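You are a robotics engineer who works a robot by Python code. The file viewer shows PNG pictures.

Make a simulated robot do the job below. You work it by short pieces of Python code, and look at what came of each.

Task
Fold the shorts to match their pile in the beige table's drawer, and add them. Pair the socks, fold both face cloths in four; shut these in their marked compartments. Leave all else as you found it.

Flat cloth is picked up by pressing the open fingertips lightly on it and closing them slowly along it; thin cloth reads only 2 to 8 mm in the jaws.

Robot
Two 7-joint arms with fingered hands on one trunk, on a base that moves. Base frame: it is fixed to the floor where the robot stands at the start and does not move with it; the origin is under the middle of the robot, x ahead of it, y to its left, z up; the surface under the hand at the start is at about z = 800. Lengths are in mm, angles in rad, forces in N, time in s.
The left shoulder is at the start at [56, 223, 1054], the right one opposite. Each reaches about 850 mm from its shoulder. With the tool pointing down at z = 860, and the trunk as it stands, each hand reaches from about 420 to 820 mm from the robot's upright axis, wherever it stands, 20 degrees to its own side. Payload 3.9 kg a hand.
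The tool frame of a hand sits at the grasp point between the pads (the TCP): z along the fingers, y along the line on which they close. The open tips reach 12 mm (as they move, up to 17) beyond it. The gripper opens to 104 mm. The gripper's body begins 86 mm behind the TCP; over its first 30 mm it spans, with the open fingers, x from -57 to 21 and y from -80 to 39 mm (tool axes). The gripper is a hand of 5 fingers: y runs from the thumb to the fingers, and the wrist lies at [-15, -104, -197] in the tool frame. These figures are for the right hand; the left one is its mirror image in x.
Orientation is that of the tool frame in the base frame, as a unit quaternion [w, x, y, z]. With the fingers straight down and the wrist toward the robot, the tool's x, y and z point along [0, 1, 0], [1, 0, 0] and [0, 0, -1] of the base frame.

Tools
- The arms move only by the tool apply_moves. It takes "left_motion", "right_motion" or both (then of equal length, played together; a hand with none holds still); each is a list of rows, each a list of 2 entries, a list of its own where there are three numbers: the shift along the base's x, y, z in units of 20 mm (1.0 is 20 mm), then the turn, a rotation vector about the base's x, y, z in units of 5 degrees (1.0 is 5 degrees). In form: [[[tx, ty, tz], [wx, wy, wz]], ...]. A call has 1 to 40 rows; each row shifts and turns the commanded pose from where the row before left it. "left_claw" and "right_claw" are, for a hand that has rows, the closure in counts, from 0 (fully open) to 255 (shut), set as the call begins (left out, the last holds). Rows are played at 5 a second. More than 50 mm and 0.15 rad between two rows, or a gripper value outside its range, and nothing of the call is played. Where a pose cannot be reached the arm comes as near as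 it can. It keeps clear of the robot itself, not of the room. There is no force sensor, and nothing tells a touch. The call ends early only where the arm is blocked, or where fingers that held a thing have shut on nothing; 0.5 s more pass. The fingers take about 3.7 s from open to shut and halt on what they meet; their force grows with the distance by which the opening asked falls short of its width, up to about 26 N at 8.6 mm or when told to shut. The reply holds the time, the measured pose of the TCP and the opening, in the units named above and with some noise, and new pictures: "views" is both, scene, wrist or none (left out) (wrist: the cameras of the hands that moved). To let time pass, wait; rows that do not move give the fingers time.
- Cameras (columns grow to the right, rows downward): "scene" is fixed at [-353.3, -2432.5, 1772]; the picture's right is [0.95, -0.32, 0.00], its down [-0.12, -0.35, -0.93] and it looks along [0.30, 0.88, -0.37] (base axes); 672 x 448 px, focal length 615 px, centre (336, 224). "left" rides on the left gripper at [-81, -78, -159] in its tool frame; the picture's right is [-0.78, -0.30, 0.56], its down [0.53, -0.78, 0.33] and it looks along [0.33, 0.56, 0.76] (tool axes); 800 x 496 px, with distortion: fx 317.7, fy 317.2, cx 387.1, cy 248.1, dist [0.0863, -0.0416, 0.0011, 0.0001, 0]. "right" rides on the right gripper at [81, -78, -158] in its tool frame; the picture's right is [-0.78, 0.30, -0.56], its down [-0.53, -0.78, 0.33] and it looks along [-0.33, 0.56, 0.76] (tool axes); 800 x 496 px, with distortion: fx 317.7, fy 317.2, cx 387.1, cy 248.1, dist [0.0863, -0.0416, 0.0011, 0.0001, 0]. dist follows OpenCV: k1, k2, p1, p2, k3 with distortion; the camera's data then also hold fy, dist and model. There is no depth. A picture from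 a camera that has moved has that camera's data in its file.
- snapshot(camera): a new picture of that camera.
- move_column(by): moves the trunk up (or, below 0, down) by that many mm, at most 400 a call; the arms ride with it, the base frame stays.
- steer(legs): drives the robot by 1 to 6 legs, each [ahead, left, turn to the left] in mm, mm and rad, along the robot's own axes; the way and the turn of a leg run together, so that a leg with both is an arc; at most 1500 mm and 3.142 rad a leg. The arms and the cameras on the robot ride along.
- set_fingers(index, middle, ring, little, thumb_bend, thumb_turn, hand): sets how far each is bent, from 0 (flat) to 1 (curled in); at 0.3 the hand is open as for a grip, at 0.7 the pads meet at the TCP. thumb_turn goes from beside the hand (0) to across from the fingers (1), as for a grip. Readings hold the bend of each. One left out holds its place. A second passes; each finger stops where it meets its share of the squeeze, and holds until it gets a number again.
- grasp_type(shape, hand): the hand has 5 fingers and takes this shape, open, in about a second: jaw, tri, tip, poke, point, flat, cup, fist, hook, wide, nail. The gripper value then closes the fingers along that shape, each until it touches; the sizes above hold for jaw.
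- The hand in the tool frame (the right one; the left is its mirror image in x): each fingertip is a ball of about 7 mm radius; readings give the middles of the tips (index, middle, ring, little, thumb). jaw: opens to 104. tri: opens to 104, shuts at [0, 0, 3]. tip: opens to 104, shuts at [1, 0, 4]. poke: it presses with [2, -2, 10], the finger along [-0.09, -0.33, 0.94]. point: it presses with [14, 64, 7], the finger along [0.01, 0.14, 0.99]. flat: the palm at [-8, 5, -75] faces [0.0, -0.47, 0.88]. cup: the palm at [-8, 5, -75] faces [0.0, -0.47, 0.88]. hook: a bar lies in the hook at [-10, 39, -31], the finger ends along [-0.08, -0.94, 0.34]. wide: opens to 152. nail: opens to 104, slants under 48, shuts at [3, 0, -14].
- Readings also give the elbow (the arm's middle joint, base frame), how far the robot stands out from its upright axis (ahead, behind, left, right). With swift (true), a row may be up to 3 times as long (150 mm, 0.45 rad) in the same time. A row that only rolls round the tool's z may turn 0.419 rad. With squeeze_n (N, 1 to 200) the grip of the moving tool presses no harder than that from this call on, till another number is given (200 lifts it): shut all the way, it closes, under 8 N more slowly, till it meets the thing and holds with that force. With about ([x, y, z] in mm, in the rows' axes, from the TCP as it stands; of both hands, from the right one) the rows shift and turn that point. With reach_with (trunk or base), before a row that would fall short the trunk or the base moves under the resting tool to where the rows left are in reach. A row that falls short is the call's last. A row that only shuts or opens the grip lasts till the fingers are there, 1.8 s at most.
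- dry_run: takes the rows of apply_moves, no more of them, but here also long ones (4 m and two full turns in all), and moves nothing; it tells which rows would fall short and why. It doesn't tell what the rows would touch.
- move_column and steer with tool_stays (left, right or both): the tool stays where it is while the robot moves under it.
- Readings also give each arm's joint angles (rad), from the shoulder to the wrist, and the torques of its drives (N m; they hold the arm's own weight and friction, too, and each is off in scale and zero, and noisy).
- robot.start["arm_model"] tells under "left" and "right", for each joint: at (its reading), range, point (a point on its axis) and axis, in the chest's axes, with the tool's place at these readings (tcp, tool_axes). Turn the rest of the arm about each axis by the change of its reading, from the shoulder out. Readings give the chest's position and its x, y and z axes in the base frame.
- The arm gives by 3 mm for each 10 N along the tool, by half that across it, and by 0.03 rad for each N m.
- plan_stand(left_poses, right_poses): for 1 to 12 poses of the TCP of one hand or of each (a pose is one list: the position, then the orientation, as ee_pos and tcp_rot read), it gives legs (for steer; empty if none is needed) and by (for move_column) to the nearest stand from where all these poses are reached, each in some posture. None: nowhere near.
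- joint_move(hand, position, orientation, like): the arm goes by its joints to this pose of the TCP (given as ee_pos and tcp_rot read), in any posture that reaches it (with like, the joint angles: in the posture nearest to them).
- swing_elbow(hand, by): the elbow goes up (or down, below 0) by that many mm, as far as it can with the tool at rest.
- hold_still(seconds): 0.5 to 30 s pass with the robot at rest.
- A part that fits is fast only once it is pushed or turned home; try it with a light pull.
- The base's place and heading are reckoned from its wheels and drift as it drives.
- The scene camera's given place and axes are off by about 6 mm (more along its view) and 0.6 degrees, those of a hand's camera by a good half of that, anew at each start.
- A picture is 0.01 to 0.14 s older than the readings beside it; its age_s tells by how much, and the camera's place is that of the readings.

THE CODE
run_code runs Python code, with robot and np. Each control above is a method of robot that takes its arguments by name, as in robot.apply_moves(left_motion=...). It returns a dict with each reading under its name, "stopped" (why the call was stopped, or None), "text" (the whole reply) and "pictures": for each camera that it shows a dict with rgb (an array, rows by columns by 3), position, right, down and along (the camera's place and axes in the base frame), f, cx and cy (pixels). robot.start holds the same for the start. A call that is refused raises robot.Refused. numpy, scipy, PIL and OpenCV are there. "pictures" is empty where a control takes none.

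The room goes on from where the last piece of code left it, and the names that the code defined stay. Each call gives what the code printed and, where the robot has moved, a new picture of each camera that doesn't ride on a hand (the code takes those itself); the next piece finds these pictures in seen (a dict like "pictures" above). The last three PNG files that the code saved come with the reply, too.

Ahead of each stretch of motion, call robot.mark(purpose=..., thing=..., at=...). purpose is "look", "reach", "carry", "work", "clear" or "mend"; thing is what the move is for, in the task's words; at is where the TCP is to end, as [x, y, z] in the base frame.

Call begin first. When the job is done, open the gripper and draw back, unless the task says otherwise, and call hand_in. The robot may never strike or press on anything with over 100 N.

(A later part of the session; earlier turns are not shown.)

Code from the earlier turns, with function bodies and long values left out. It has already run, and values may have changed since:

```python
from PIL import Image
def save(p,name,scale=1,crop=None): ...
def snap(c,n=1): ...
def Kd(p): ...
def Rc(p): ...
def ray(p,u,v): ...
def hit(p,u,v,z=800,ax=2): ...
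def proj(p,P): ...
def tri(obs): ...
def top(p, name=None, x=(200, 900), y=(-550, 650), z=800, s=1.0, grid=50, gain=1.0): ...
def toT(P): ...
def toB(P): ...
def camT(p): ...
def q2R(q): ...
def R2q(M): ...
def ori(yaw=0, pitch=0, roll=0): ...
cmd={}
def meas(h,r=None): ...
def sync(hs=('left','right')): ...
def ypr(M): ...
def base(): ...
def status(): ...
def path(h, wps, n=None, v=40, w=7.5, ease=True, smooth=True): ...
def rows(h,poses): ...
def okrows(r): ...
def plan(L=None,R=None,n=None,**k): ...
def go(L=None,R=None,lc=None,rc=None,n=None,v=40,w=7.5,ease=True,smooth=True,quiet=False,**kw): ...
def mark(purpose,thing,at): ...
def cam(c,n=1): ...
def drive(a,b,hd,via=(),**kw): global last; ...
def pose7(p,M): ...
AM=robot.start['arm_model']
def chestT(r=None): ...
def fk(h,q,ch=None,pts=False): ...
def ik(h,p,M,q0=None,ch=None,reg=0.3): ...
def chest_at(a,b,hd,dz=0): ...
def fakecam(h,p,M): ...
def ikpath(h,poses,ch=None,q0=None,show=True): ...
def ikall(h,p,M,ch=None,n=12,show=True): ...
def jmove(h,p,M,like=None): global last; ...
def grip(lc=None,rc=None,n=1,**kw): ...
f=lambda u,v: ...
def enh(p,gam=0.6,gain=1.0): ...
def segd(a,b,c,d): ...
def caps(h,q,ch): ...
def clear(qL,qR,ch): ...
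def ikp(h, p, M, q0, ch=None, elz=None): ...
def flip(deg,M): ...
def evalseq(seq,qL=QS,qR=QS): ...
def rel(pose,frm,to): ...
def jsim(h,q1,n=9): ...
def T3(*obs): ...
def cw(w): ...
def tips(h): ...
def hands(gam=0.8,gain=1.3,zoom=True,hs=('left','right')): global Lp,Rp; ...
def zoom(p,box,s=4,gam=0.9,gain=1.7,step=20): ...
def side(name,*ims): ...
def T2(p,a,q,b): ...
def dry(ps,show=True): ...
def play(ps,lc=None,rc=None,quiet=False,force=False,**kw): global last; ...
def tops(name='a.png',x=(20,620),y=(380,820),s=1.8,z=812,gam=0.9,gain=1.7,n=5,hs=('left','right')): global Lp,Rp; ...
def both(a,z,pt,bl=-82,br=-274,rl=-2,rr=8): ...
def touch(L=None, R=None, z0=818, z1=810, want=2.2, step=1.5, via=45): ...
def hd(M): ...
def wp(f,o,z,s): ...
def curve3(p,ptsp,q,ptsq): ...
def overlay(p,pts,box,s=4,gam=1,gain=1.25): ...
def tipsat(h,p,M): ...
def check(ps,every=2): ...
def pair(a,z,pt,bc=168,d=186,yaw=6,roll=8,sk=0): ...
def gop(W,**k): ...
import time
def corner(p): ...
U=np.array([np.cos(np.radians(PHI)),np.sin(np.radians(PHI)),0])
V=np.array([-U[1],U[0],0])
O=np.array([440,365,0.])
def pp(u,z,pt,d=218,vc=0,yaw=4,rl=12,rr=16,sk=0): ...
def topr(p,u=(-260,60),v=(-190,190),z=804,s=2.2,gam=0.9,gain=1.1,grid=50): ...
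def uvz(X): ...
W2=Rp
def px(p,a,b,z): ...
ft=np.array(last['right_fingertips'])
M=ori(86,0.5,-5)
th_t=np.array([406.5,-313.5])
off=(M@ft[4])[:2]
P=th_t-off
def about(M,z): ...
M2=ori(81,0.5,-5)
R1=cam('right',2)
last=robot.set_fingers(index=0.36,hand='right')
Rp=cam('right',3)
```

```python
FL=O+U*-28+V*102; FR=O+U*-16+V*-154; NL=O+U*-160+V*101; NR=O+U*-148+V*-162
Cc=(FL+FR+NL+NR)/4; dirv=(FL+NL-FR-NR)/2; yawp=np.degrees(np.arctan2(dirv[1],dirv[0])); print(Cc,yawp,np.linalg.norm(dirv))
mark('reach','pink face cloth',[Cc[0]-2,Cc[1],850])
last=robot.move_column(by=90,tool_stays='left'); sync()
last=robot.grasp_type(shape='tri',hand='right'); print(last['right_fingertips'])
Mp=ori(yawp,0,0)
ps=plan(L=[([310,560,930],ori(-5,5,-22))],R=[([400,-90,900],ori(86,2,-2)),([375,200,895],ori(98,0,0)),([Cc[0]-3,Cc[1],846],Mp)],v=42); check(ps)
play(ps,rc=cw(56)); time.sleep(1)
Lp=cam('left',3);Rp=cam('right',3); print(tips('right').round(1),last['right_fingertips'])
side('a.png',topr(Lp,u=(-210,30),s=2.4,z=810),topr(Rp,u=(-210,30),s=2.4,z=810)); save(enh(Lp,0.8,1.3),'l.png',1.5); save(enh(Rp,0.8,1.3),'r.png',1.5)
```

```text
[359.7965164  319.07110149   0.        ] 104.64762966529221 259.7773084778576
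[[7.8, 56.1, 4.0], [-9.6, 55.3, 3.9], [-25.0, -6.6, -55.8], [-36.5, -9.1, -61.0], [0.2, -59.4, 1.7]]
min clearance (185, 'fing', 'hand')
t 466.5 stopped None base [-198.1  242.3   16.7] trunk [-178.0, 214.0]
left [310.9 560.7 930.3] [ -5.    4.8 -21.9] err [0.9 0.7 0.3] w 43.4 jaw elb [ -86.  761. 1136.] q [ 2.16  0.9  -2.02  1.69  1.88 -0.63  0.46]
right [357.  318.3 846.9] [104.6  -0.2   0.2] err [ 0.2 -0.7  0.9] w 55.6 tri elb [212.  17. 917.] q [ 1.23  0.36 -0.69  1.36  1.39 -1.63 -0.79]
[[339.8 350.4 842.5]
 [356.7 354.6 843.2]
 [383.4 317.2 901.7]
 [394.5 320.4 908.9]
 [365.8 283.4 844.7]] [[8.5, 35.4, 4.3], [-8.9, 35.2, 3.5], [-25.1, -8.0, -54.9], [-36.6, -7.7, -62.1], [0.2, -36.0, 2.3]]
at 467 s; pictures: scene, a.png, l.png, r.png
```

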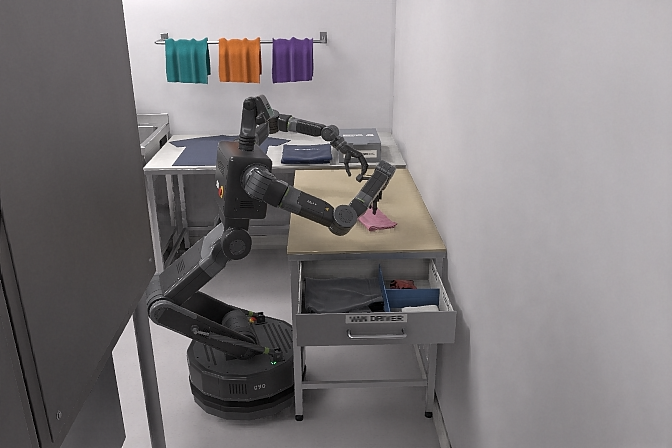

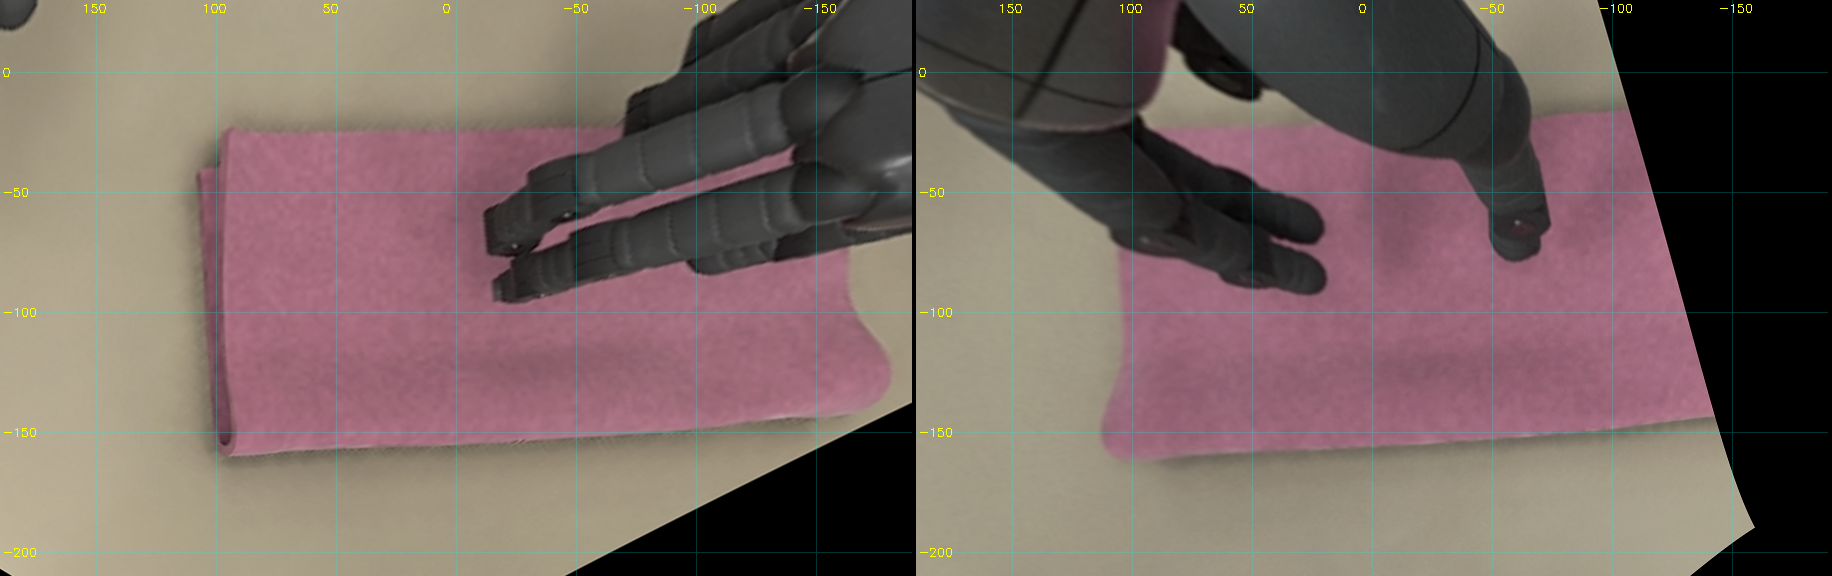

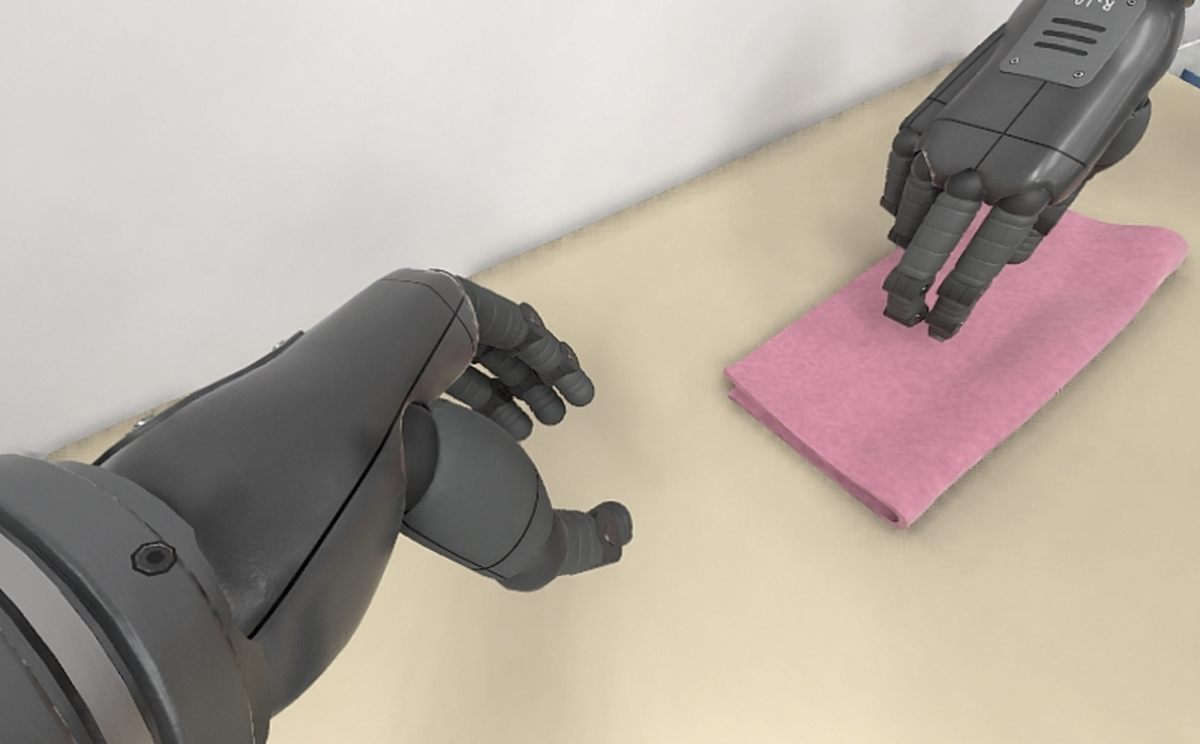

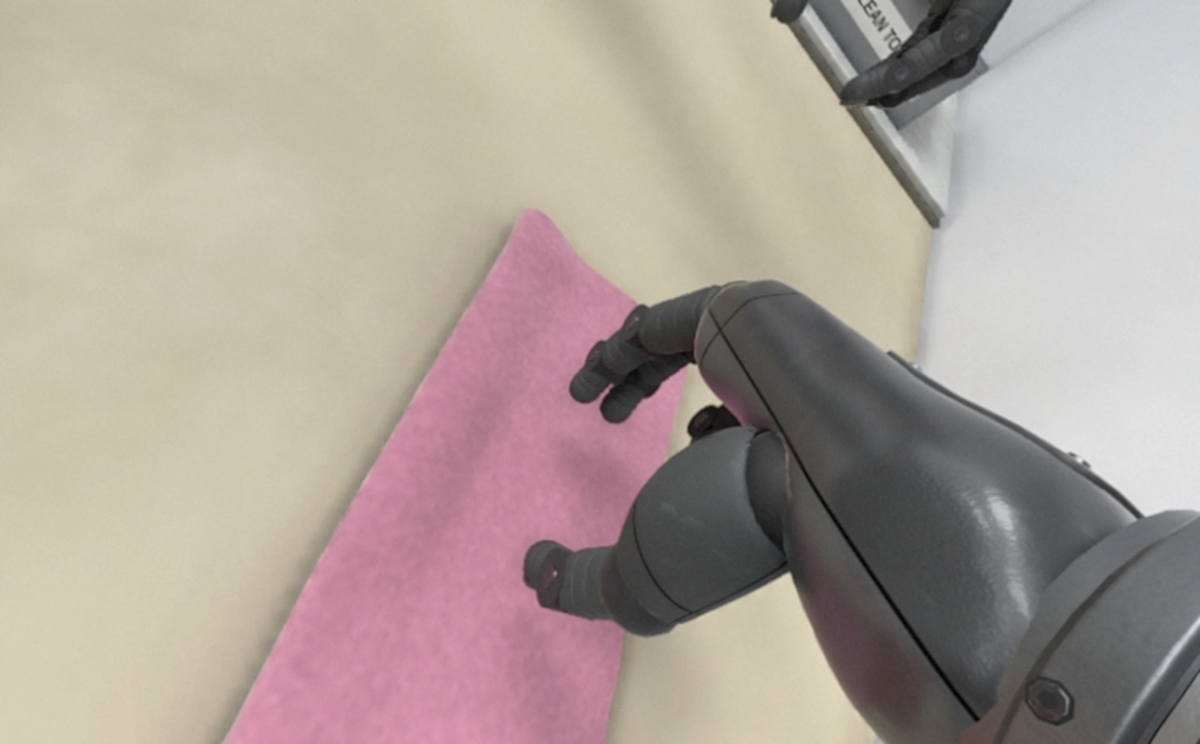

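```python
status()
print(tips('right'))
pl=cam('left',3); pr=cam('right',3)
save(pl,'l.png',1.5); save(pr,'r.png',1.5)
```

```text
t 466.5 stopped None base [-198.1  242.3   16.7] trunk [-178.0, 214.0]
left [310.9 560.7 930.3] [ -5.    4.8 -21.9] err [0.9 0.7 0.3] w 43.4 jaw elb [ -86.  761. 1136.] q [ 2.16  0.9  -2.02  1.69  1.88 -0.63  0.46]
right [357.  318.3 846.9] [104.6  -0.2   0.2] err [ 0.2 -0.7  0.9] w 55.6 tri elb [212.  17. 917.] q [ 1.23  0.36 -0.69  1.36  1.39 -1.63 -0.79]
[[339.80407773 350.42323728 842.49003283]
 [356.69507727 354.61823871 843.22221947]
 [383.42193948 317.18227339 901.73258895]
 [394.49525864 320.40587293 908.88591047]
 [365.83487815 283.42954818 844.74681165]]
at 467 s; pictures: l.png, r.png
```

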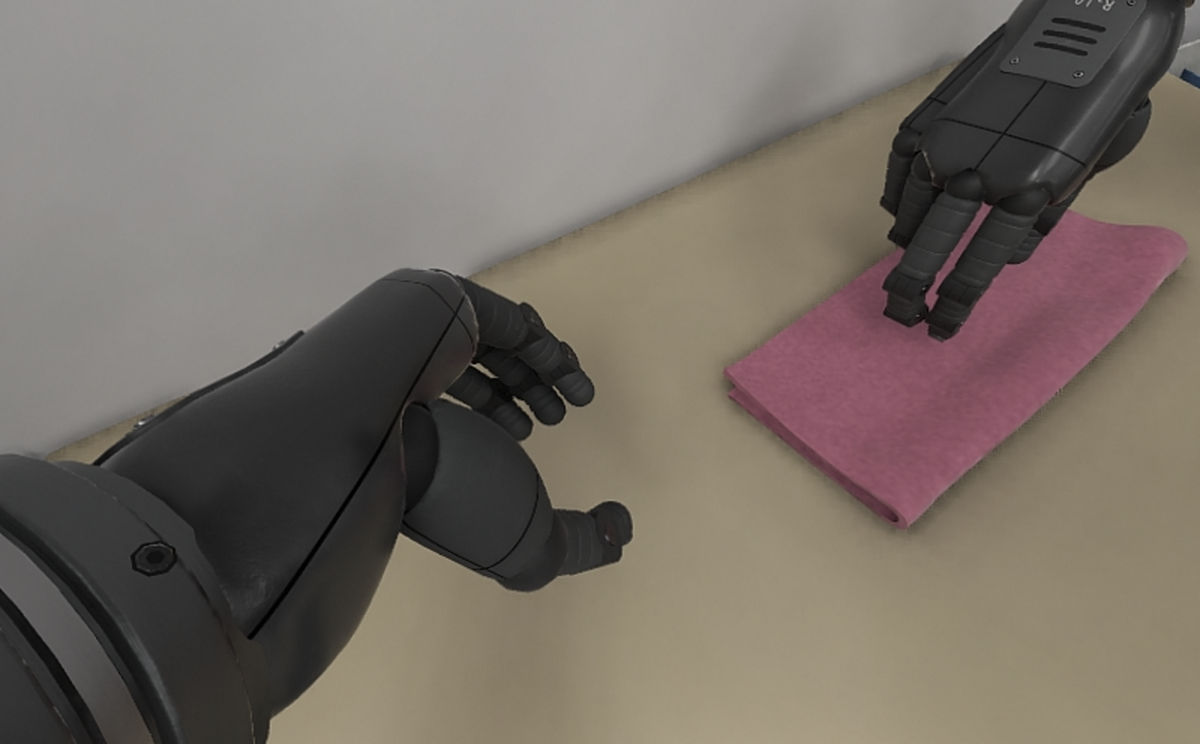

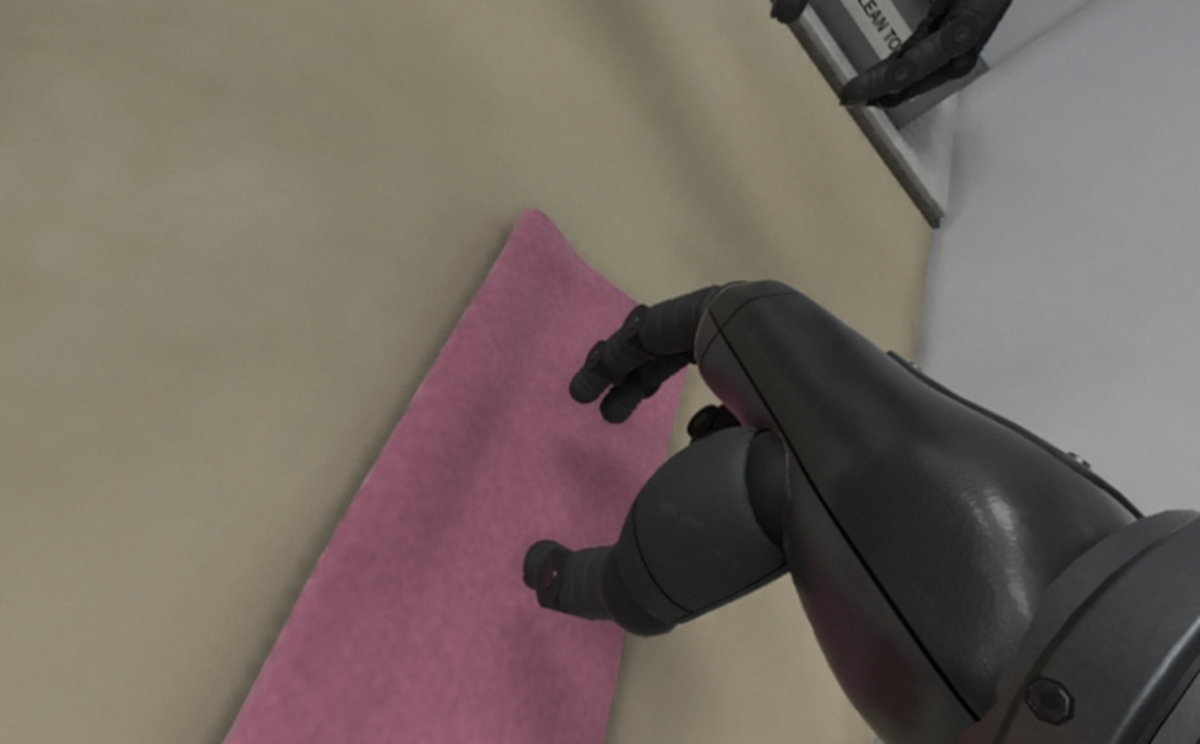

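```python
mark('reach','pink face cloth',(359,319,813))
touch(R=((359,319),ori(104.6,0,0)),z0=818,z1=810.5,via=0)
grip(rc=255,n=11)
t=tips('right'); print(t.round(1)); print(np.linalg.norm(t[0]-t[4]),np.linalg.norm(t[1]-t[4]))
hands(zoom=False)
tops('a.png',x=(230,500),y=(150,480),s=2.2,z=812)
```

```text
{'right': (813.5, np.float64(1.3), np.float64(3.8))}
t 472.9 stopped None base [-198.1  242.3   16.7] trunk [-178.0, 214.0]
left [310.4 560.9 931.1] [ -5.    4.9 -21.9] err [0.4 0.9 1.1] w 43.4 jaw elb [ -86.  760. 1136.] q [ 2.16  0.9  -2.02  1.69  1.88 -0.63  0.46]
right [358.5 319.3 818. ] [ 1.046e+02 -1.000e-01  1.000e-01] err [-0.5  0.3  4.5] w 0.0 tri elb [206.  16. 904.] q [ 1.18  0.36 -0.7   1.35  1.37 -1.58 -0.84]
[[349.8 318.5 813.7]
 [366.1 324.5 814.4]
 [383.2 321.9 883.3]
 [396.6 322.9 888.4]
 [363.8 304.1 813.7]]
20.06888138387387 20.459472133953046
at 473 s; pictures: scene, l.png, r.png, a.png
```

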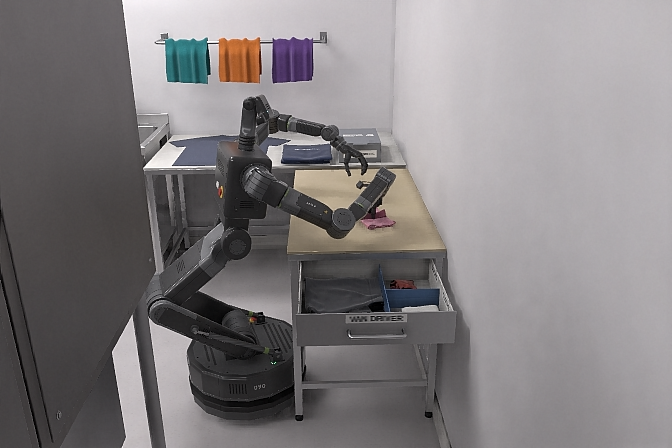

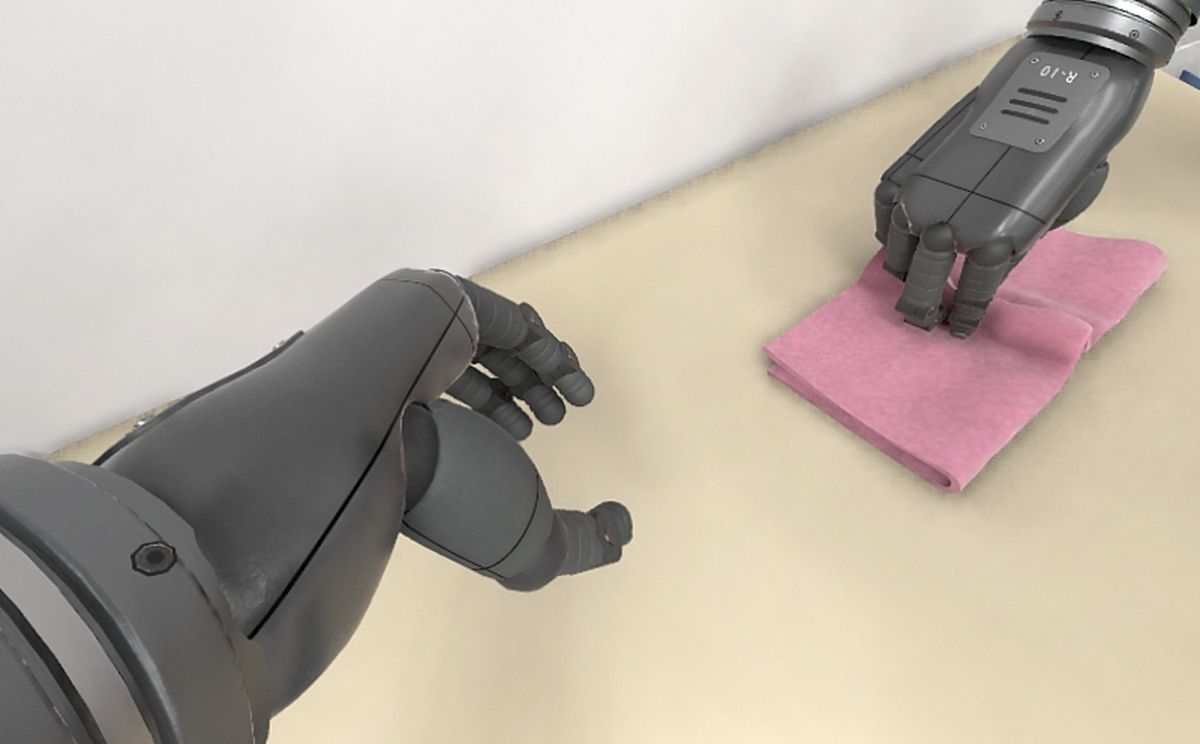

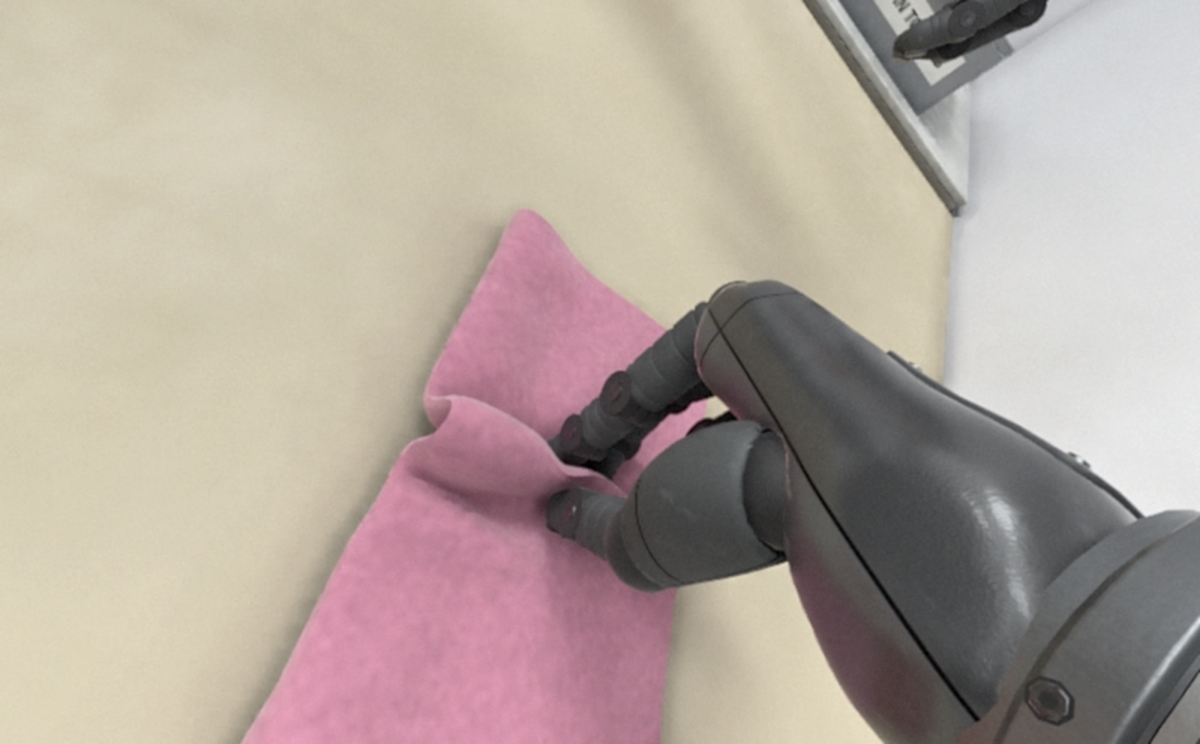

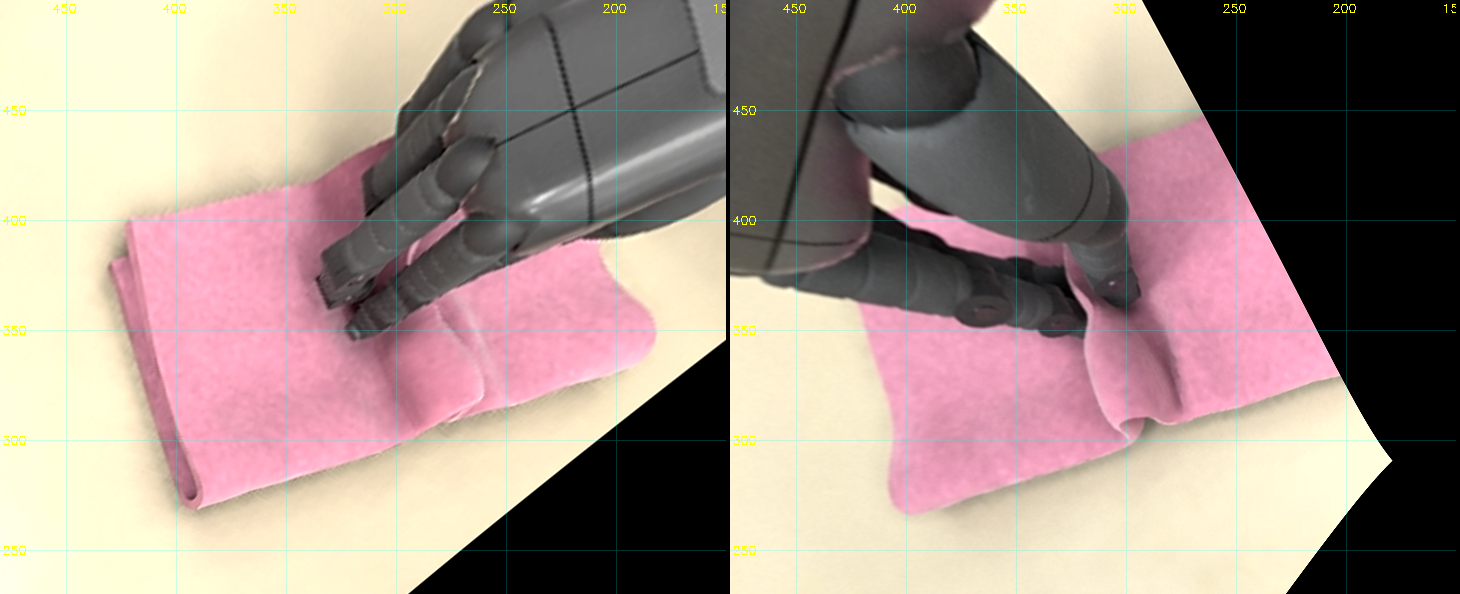

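```python
mark('work','pink face cloth',(359,317,950))
go(R=[((359,317,870),ori(104.6,0,0)),((359,317,950),ori(104.6,0,0))],v=18)
t=tips('right'); print(np.linalg.norm(t[0]-t[4]),np.linalg.norm(t[1]-t[4]))
hands(zoom=False)
S=cam('scene',4); save(S,'s.png',6,(320,120,440,250))
```

```text
t 475.3 stopped None base [-198.1  242.3   16.7] trunk [-178.0, 214.0]
left [310.7 560.8 931. ] [ -5.    5.  -21.8] err [0.7 0.8 1. ] w 43.4 jaw elb [ -87.  761. 1136.] q [ 2.16  0.9  -2.02  1.69  1.88 -0.63  0.46]
right [359.  316.4 951. ] [104.6  -0.3   0.2] err [-0.  -0.6  1. ] w 0.0 tri elb [233.  32. 977.] q [ 1.44  0.34 -0.65  1.31  1.48 -1.76 -0.7 ]
20.06888138387387 19.576771950451924
at 477 s; pictures: scene, l.png, r.png, s.png
```

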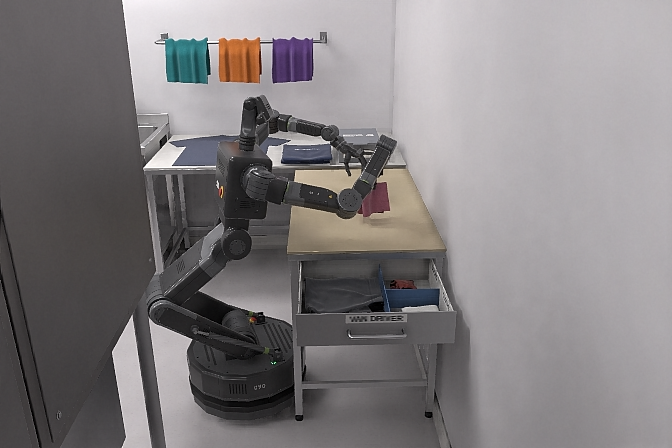

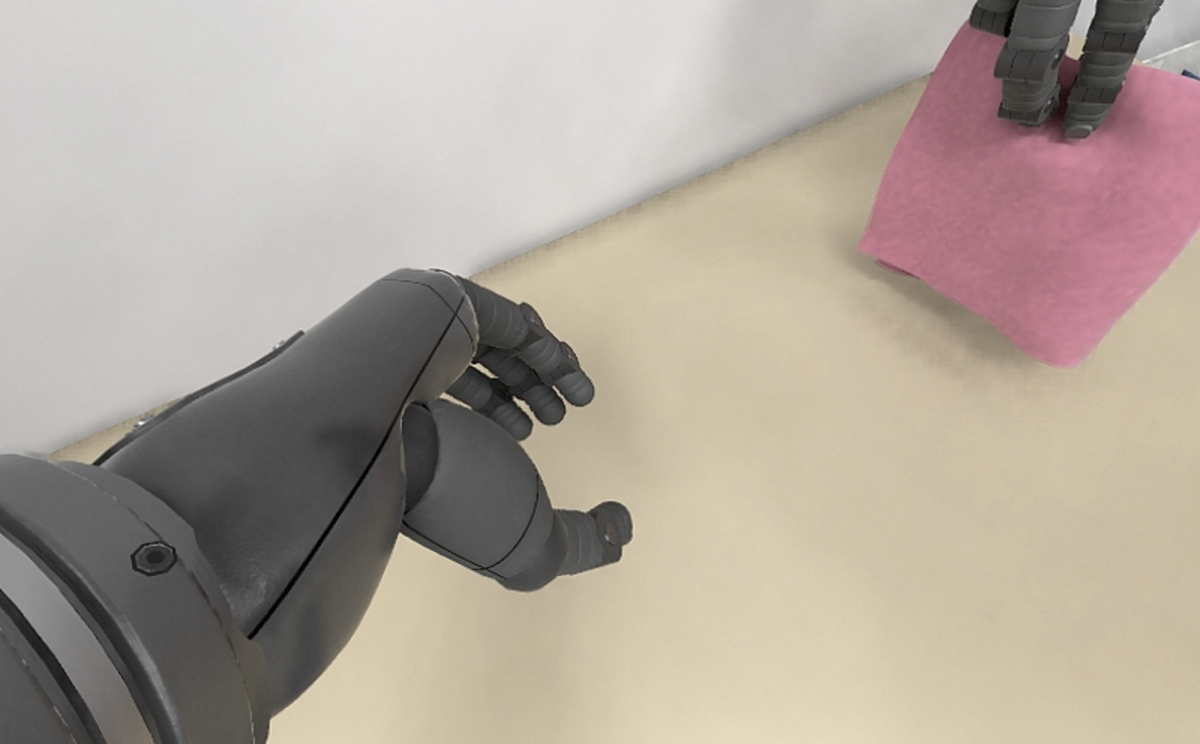

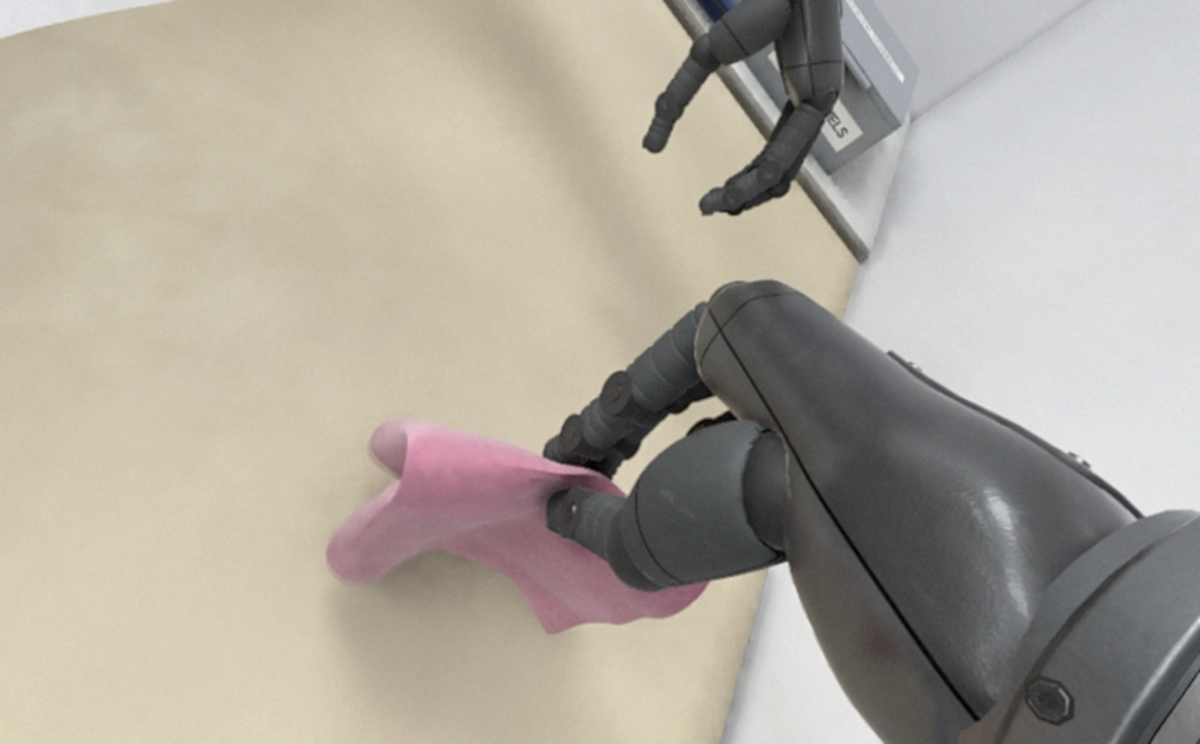

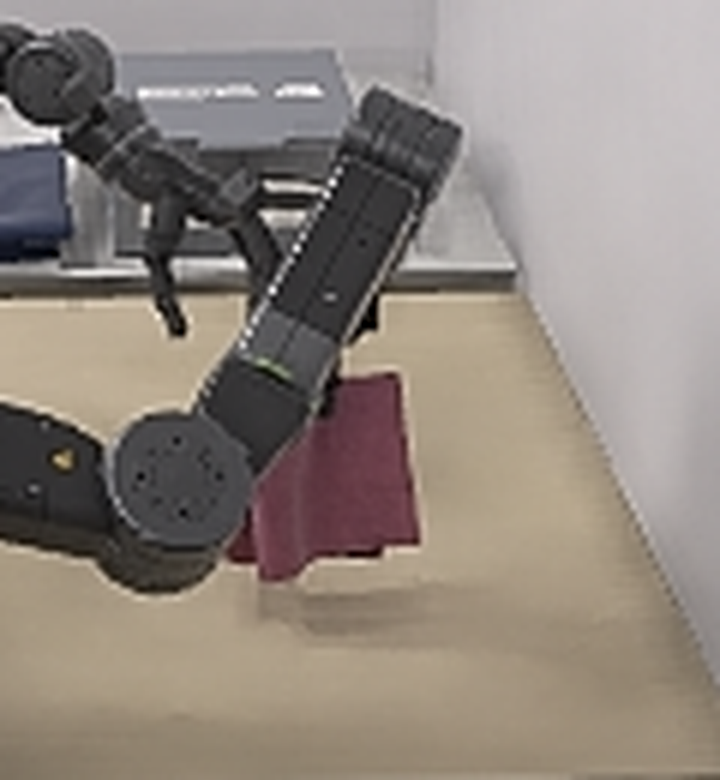

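```python
W=[((385,150,955),ori(75,0,0)),((410,-40,950),ori(42,0,0)),((420,-190,915),ori(15,-2,1)),((420,-276,850),ori(0,-6,2))]
W2=[((418,-277,795),ori(0,-8,3)),((415,-277,779),ori(0,-12,3)),((441,-277,760),ori(0,-14,3)),((464,-277,742),ori(0,-10,3)),((479,-277,726),ori(0,-6,3)),((490,-278,718),ori(0,-1,3))]
ps=plan(R=W+W2,v=35)
q=np.array(last['right_joint angles']); ch=chestT()
print(np.array(AM['right']['range']).round(2).T)
for i,(p,M) in enumerate(ps['right']):
    q,e=ik('right',p,M,q,ch,reg=2)
    a,b,J=fk('right',q,ch,True)
    if i%2==0: print(np.round(p),round(e,1),'elb',np.round(J[3]),'wr',np.round(J[5]),q.round(2))
print(dry(ps))
```

```text
[[-1.15 -0.4  -2.57  0.03 -2.86 -2.01 -3.  ]
 [ 2.97  2.57  2.57  2.51  2.86  2.01  3.  ]]
[362. 299. 951.] 0.0 elb [232.  17. 971.] wr [ 397.  199. 1148.] [ 1.41  0.39 -0.63  1.36  1.47 -1.76 -0.66]
[373. 232. 954.] 0.0 elb [219. -39. 961.] wr [ 387.  127. 1151.] [ 1.34  0.56 -0.55  1.5   1.47 -1.75 -0.52]
[383. 164. 955.] 0.0 elb [199. -91. 957.] wr [ 375.   59. 1152.] [ 1.27  0.72 -0.47  1.59  1.45 -1.73 -0.42]
[393.  97. 955.] 0.0 elb [ 172. -137.  958.] wr [ 364.   -4. 1152.] [ 1.19  0.87 -0.39  1.63  1.44 -1.7  -0.35]
[402.  29. 953.] 0.0 elb [ 142. -175.  963.] wr [ 353.  -64. 1150.] [ 1.1   1.   -0.3   1.63  1.43 -1.65 -0.29]
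[410. -38. 950.] 0.0 elb [ 111. -207.  973.] wr [ 343. -119. 1147.] [ 0.99  1.13 -0.22  1.61  1.42 -1.58 -0.24]
[ 416. -105.  941.] 0.0 elb [  83. -230.  985.] wr [ 337. -172. 1139.] [ 0.86  1.24 -0.13  1.54  1.4  -1.51 -0.19]
[ 420. -171.  922.] 0.0 elb [  58. -247.  996.] wr [ 332. -220. 1122.] [ 0.67  1.33 -0.03  1.45  1.39 -1.41 -0.14]
[ 420. -237.  893.] 0.0 elb [  46. -253.  998.] wr [ 333. -271. 1096.] [ 0.53  1.36  0.06  1.31  1.36 -1.35 -0.13]
[ 420. -276.  844.] 0.0 elb [  46. -250.  986.] wr [ 338. -299. 1051.] [ 0.47  1.33  0.05  1.19  1.3  -1.28 -0.09]
[ 415. -277.  778.] 0.0 elb [  61. -235.  959.] wr [ 354. -303.  992.] [ 0.56  1.22 -0.06  1.07  1.24 -1.29 -0.17]
[ 470. -277.  736.] 0.0 elb [ 114. -191.  939.] wr [ 396. -303.  945.] [ 0.88  1.04 -0.2   0.74  1.1  -1.18 -0.35]
[ 490. -278.  718.] 0.0 elb [ 109. -188.  925.] wr [ 389. -303.  916.] [ 0.8   1.01 -0.13  0.73  1.14 -1.01 -0.4 ]
True
at 477 s; pictures: scene
```

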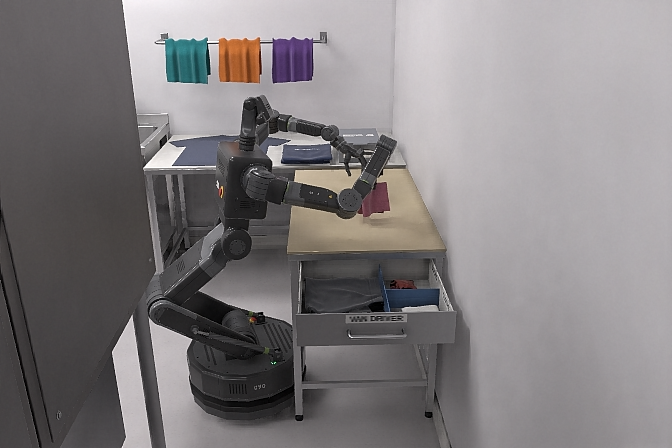

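```python
mark('carry','pink face cloth',(420,-276,850))
go(R=W,v=35)
t=tips('right'); print(np.linalg.norm(t[0]-t[4]),np.linalg.norm(t[1]-t[4]))
Rp=cam('right',4); save(enh(Rp,0.8,1.3),'r.png',1.6)
top(enh(Rp,0.8,1.3),'a.png',x=(300,620),y=(-440,-100),z=670,s=2.4)
S=cam('scene',4); save(S,'s.png',6,(340,220,470,350))
```

```text
t 482.2 stopped None base [-198.1  242.3   16.7] trunk [-178.0, 214.0]
left [310.9 558.8 931.1] [ -5.    4.9 -21.8] err [ 0.9 -1.2  1.1] w 43.4 jaw elb [ -86.  760. 1135.] q [ 2.16  0.9  -2.02  1.69  1.88 -0.63  0.45]
right [ 419.6 -275.7  851. ] [ 0.4 -6.1  2. ] err [-0.4  0.3  1. ] w 0.0 tri elb [  39. -259. 1005.] q [ 0.46  1.4  -0.03  1.22  1.38 -1.23 -0.06]
22.696255197719296 18.792285651298517
at 484 s; pictures: scene, r.png, a.png, s.png
```

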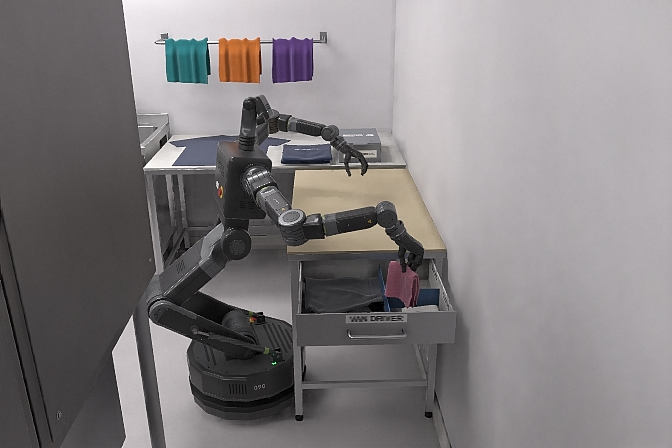

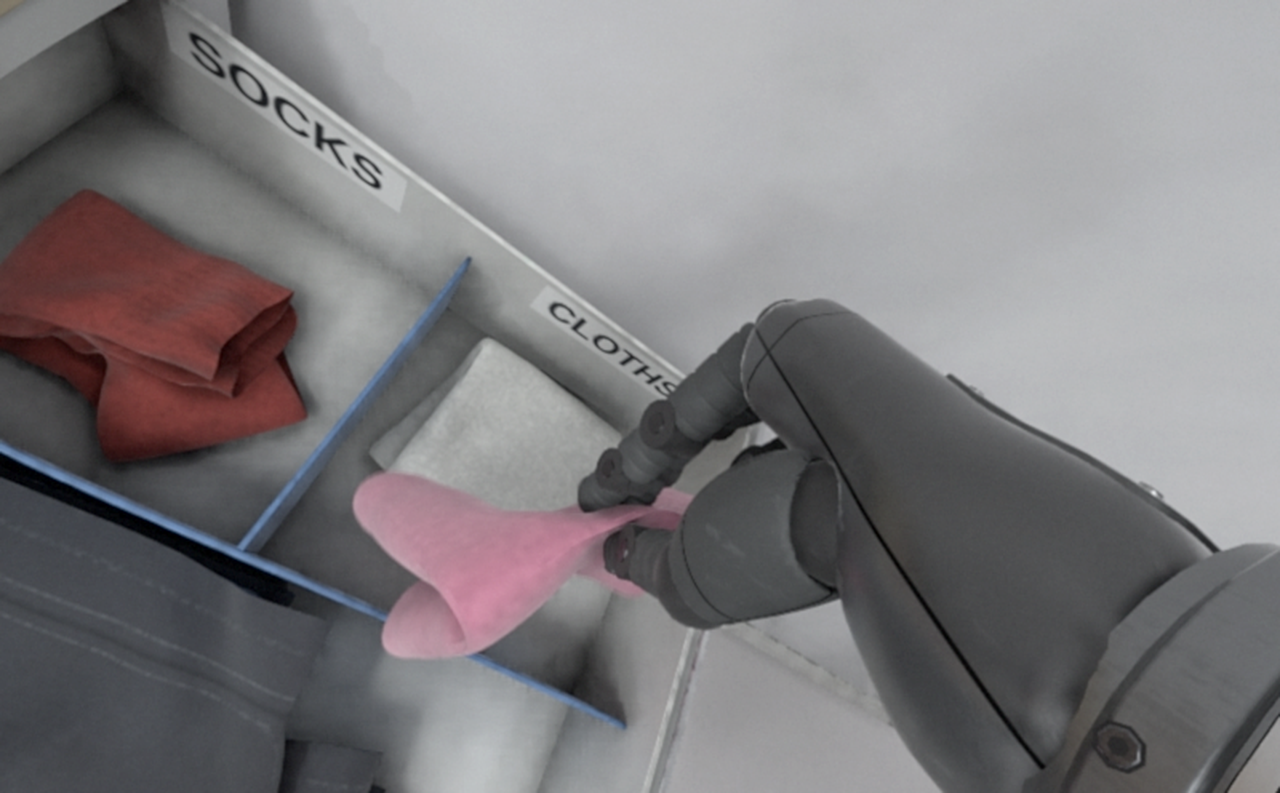

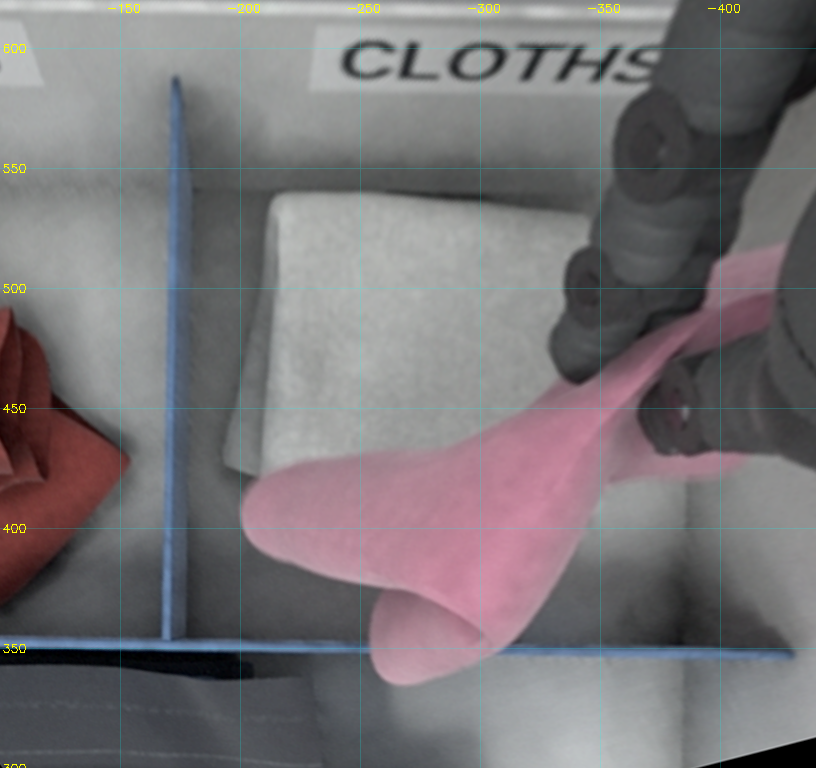

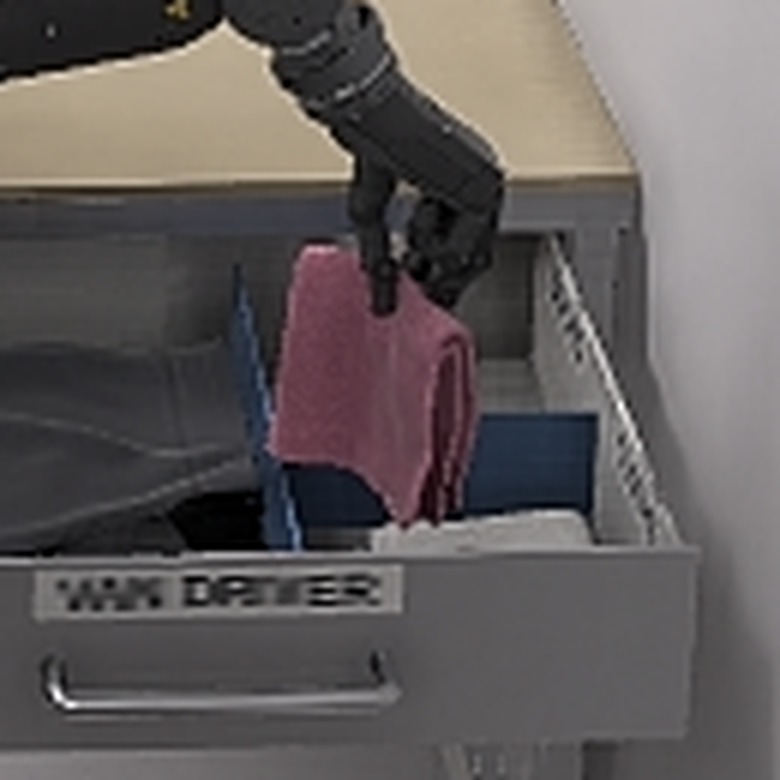

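```python
save(enh(Rp,0.8,1.3),'r.png',4,(200,270,460,430))
save(enh(S,0.8,1.3),'s.png',12,(375,250,435,320))
def sp(u,v): return (340+u/6,220+v/6)
def rp(u,v): return (u/1.6,v/1.6)
print('top left',T2(S,sp(318,247),Rp,rp(445,597)))
print('thumb BL',T2(S,sp(272,452),Rp,rp(400,645)))
print('thumb BR',T2(S,sp(405,522),Rp,rp(640,593)))
print('tips',tips('right').round(0))
print('thumb tip chk',T2(S,sp(384,303),Rp,rp(622,552)))
print('cam',toT(Rp['position']))
```

```text
top left (array([ 368.2, -236.3,  862.9]), np.float64(8.7))
thumb BL (array([ 345.7, -255. ,  741.1]), np.float64(2.4))
thumb BR (array([ 410.1, -359.4,  752.9]), np.float64(1.4))
tips [[ 416. -266.  850.]
 [ 423. -283.  846.]
 [ 423. -302.  915.]
 [ 421. -316.  920.]
 [ 405. -286.  850.]]
thumb tip chk (array([ 402.3, -288.4,  852.1]), np.float64(1.6))
cam [ 157.50072488  203.19729657 1020.9       ]
at 484 s; pictures: r.png, s.png
```

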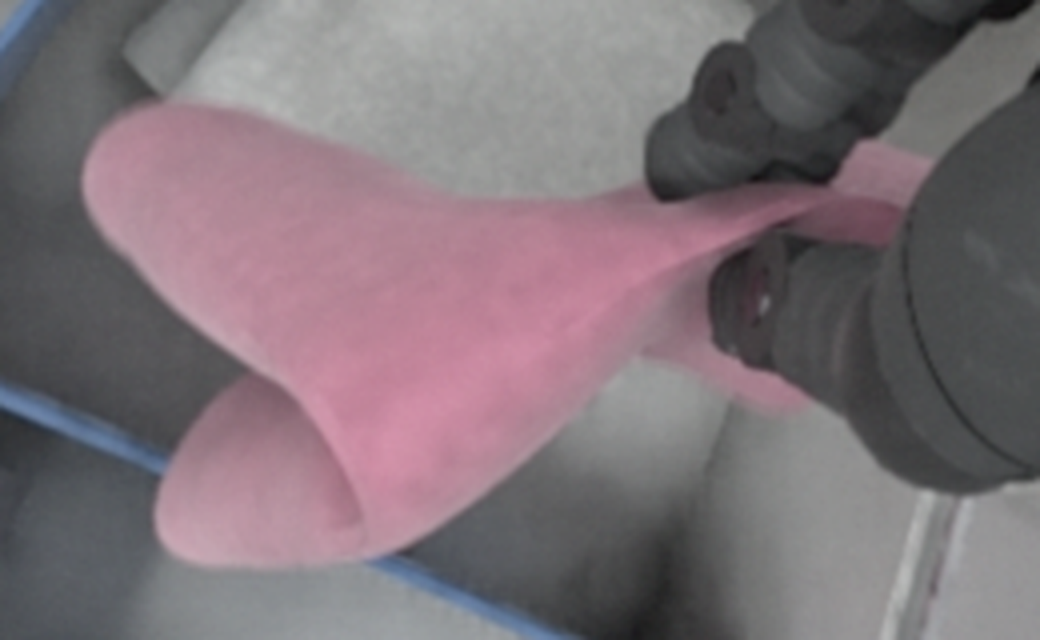

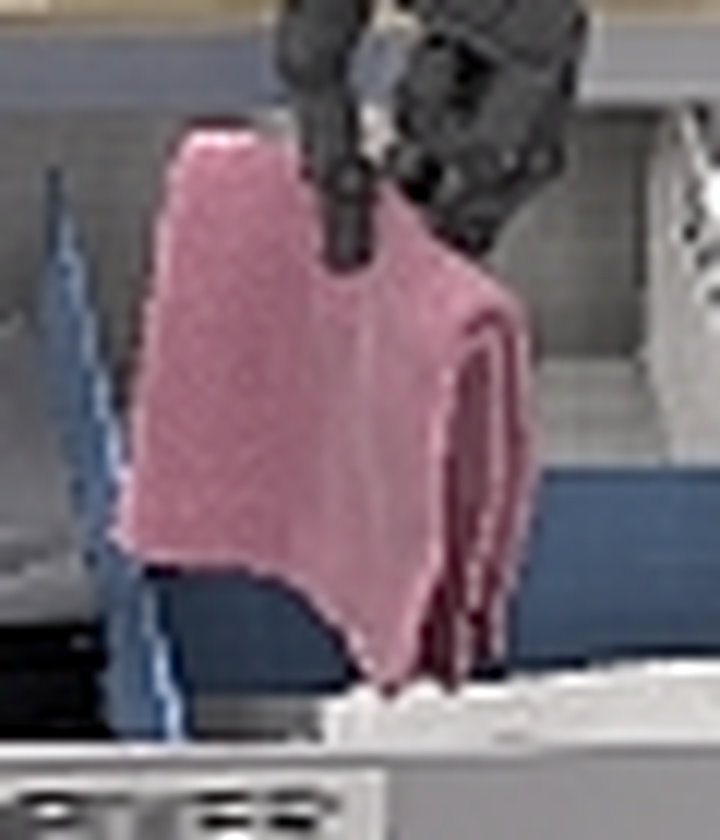

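```python
def Mp(p,yaw=-26,roll=4): return ori(0,p,roll)@ori(0,0,0).T@ori(yaw,0,0)
mark('carry','pink face cloth',(436,-279,803))
go(R=[((435,-278,842),Mp(-8,-17,3)),((436,-279,803),Mp(-12))],v=14,w=5)
t=tips('right'); print(t.round(0)); print(np.linalg.norm(t[0]-t[4]),np.linalg.norm(t[1]-t[4]))
Rp=cam('right',4); save(enh(Rp,0.8,1.3),'r.png',3,(160,200,520,460))
top(enh(Rp,0.8,1.3),'a.png',x=(300,620),y=(-440,-100),z=690,s=2.4)
S=cam('scene',5); save(enh(S,0.8,1.3),'s.png',10,(370,240,450,325))
```

```text
t 485.5 stopped None base [-198.1  242.3   16.7] trunk [-178.0, 214.0]
left [310.9 558.8 931.1] [ -5.    4.9 -21.8] err [ 0.9 -1.2  1.1] w 43.4 jaw elb [ -86.  760. 1136.] q [ 2.16  0.9  -2.02  1.69  1.88 -0.63  0.46]
right [ 435.8 -278.8  804.9] [-25.2 -12.7  -1.4] err [-0.2  0.2  1.9] w 0.0 tri elb [  81. -231.  971.] q [ 0.78  1.23 -0.28  1.13  0.97 -1.39  0.39]
[[ 435. -269.  804.]
 [ 435. -287.  800.]
 [ 436. -304.  870.]
 [ 429. -315.  876.]
 [ 419. -282.  807.]]
21.338697242334174 18.429595763336746
at 486 s; pictures: scene, r.png, a.png, s.png
```

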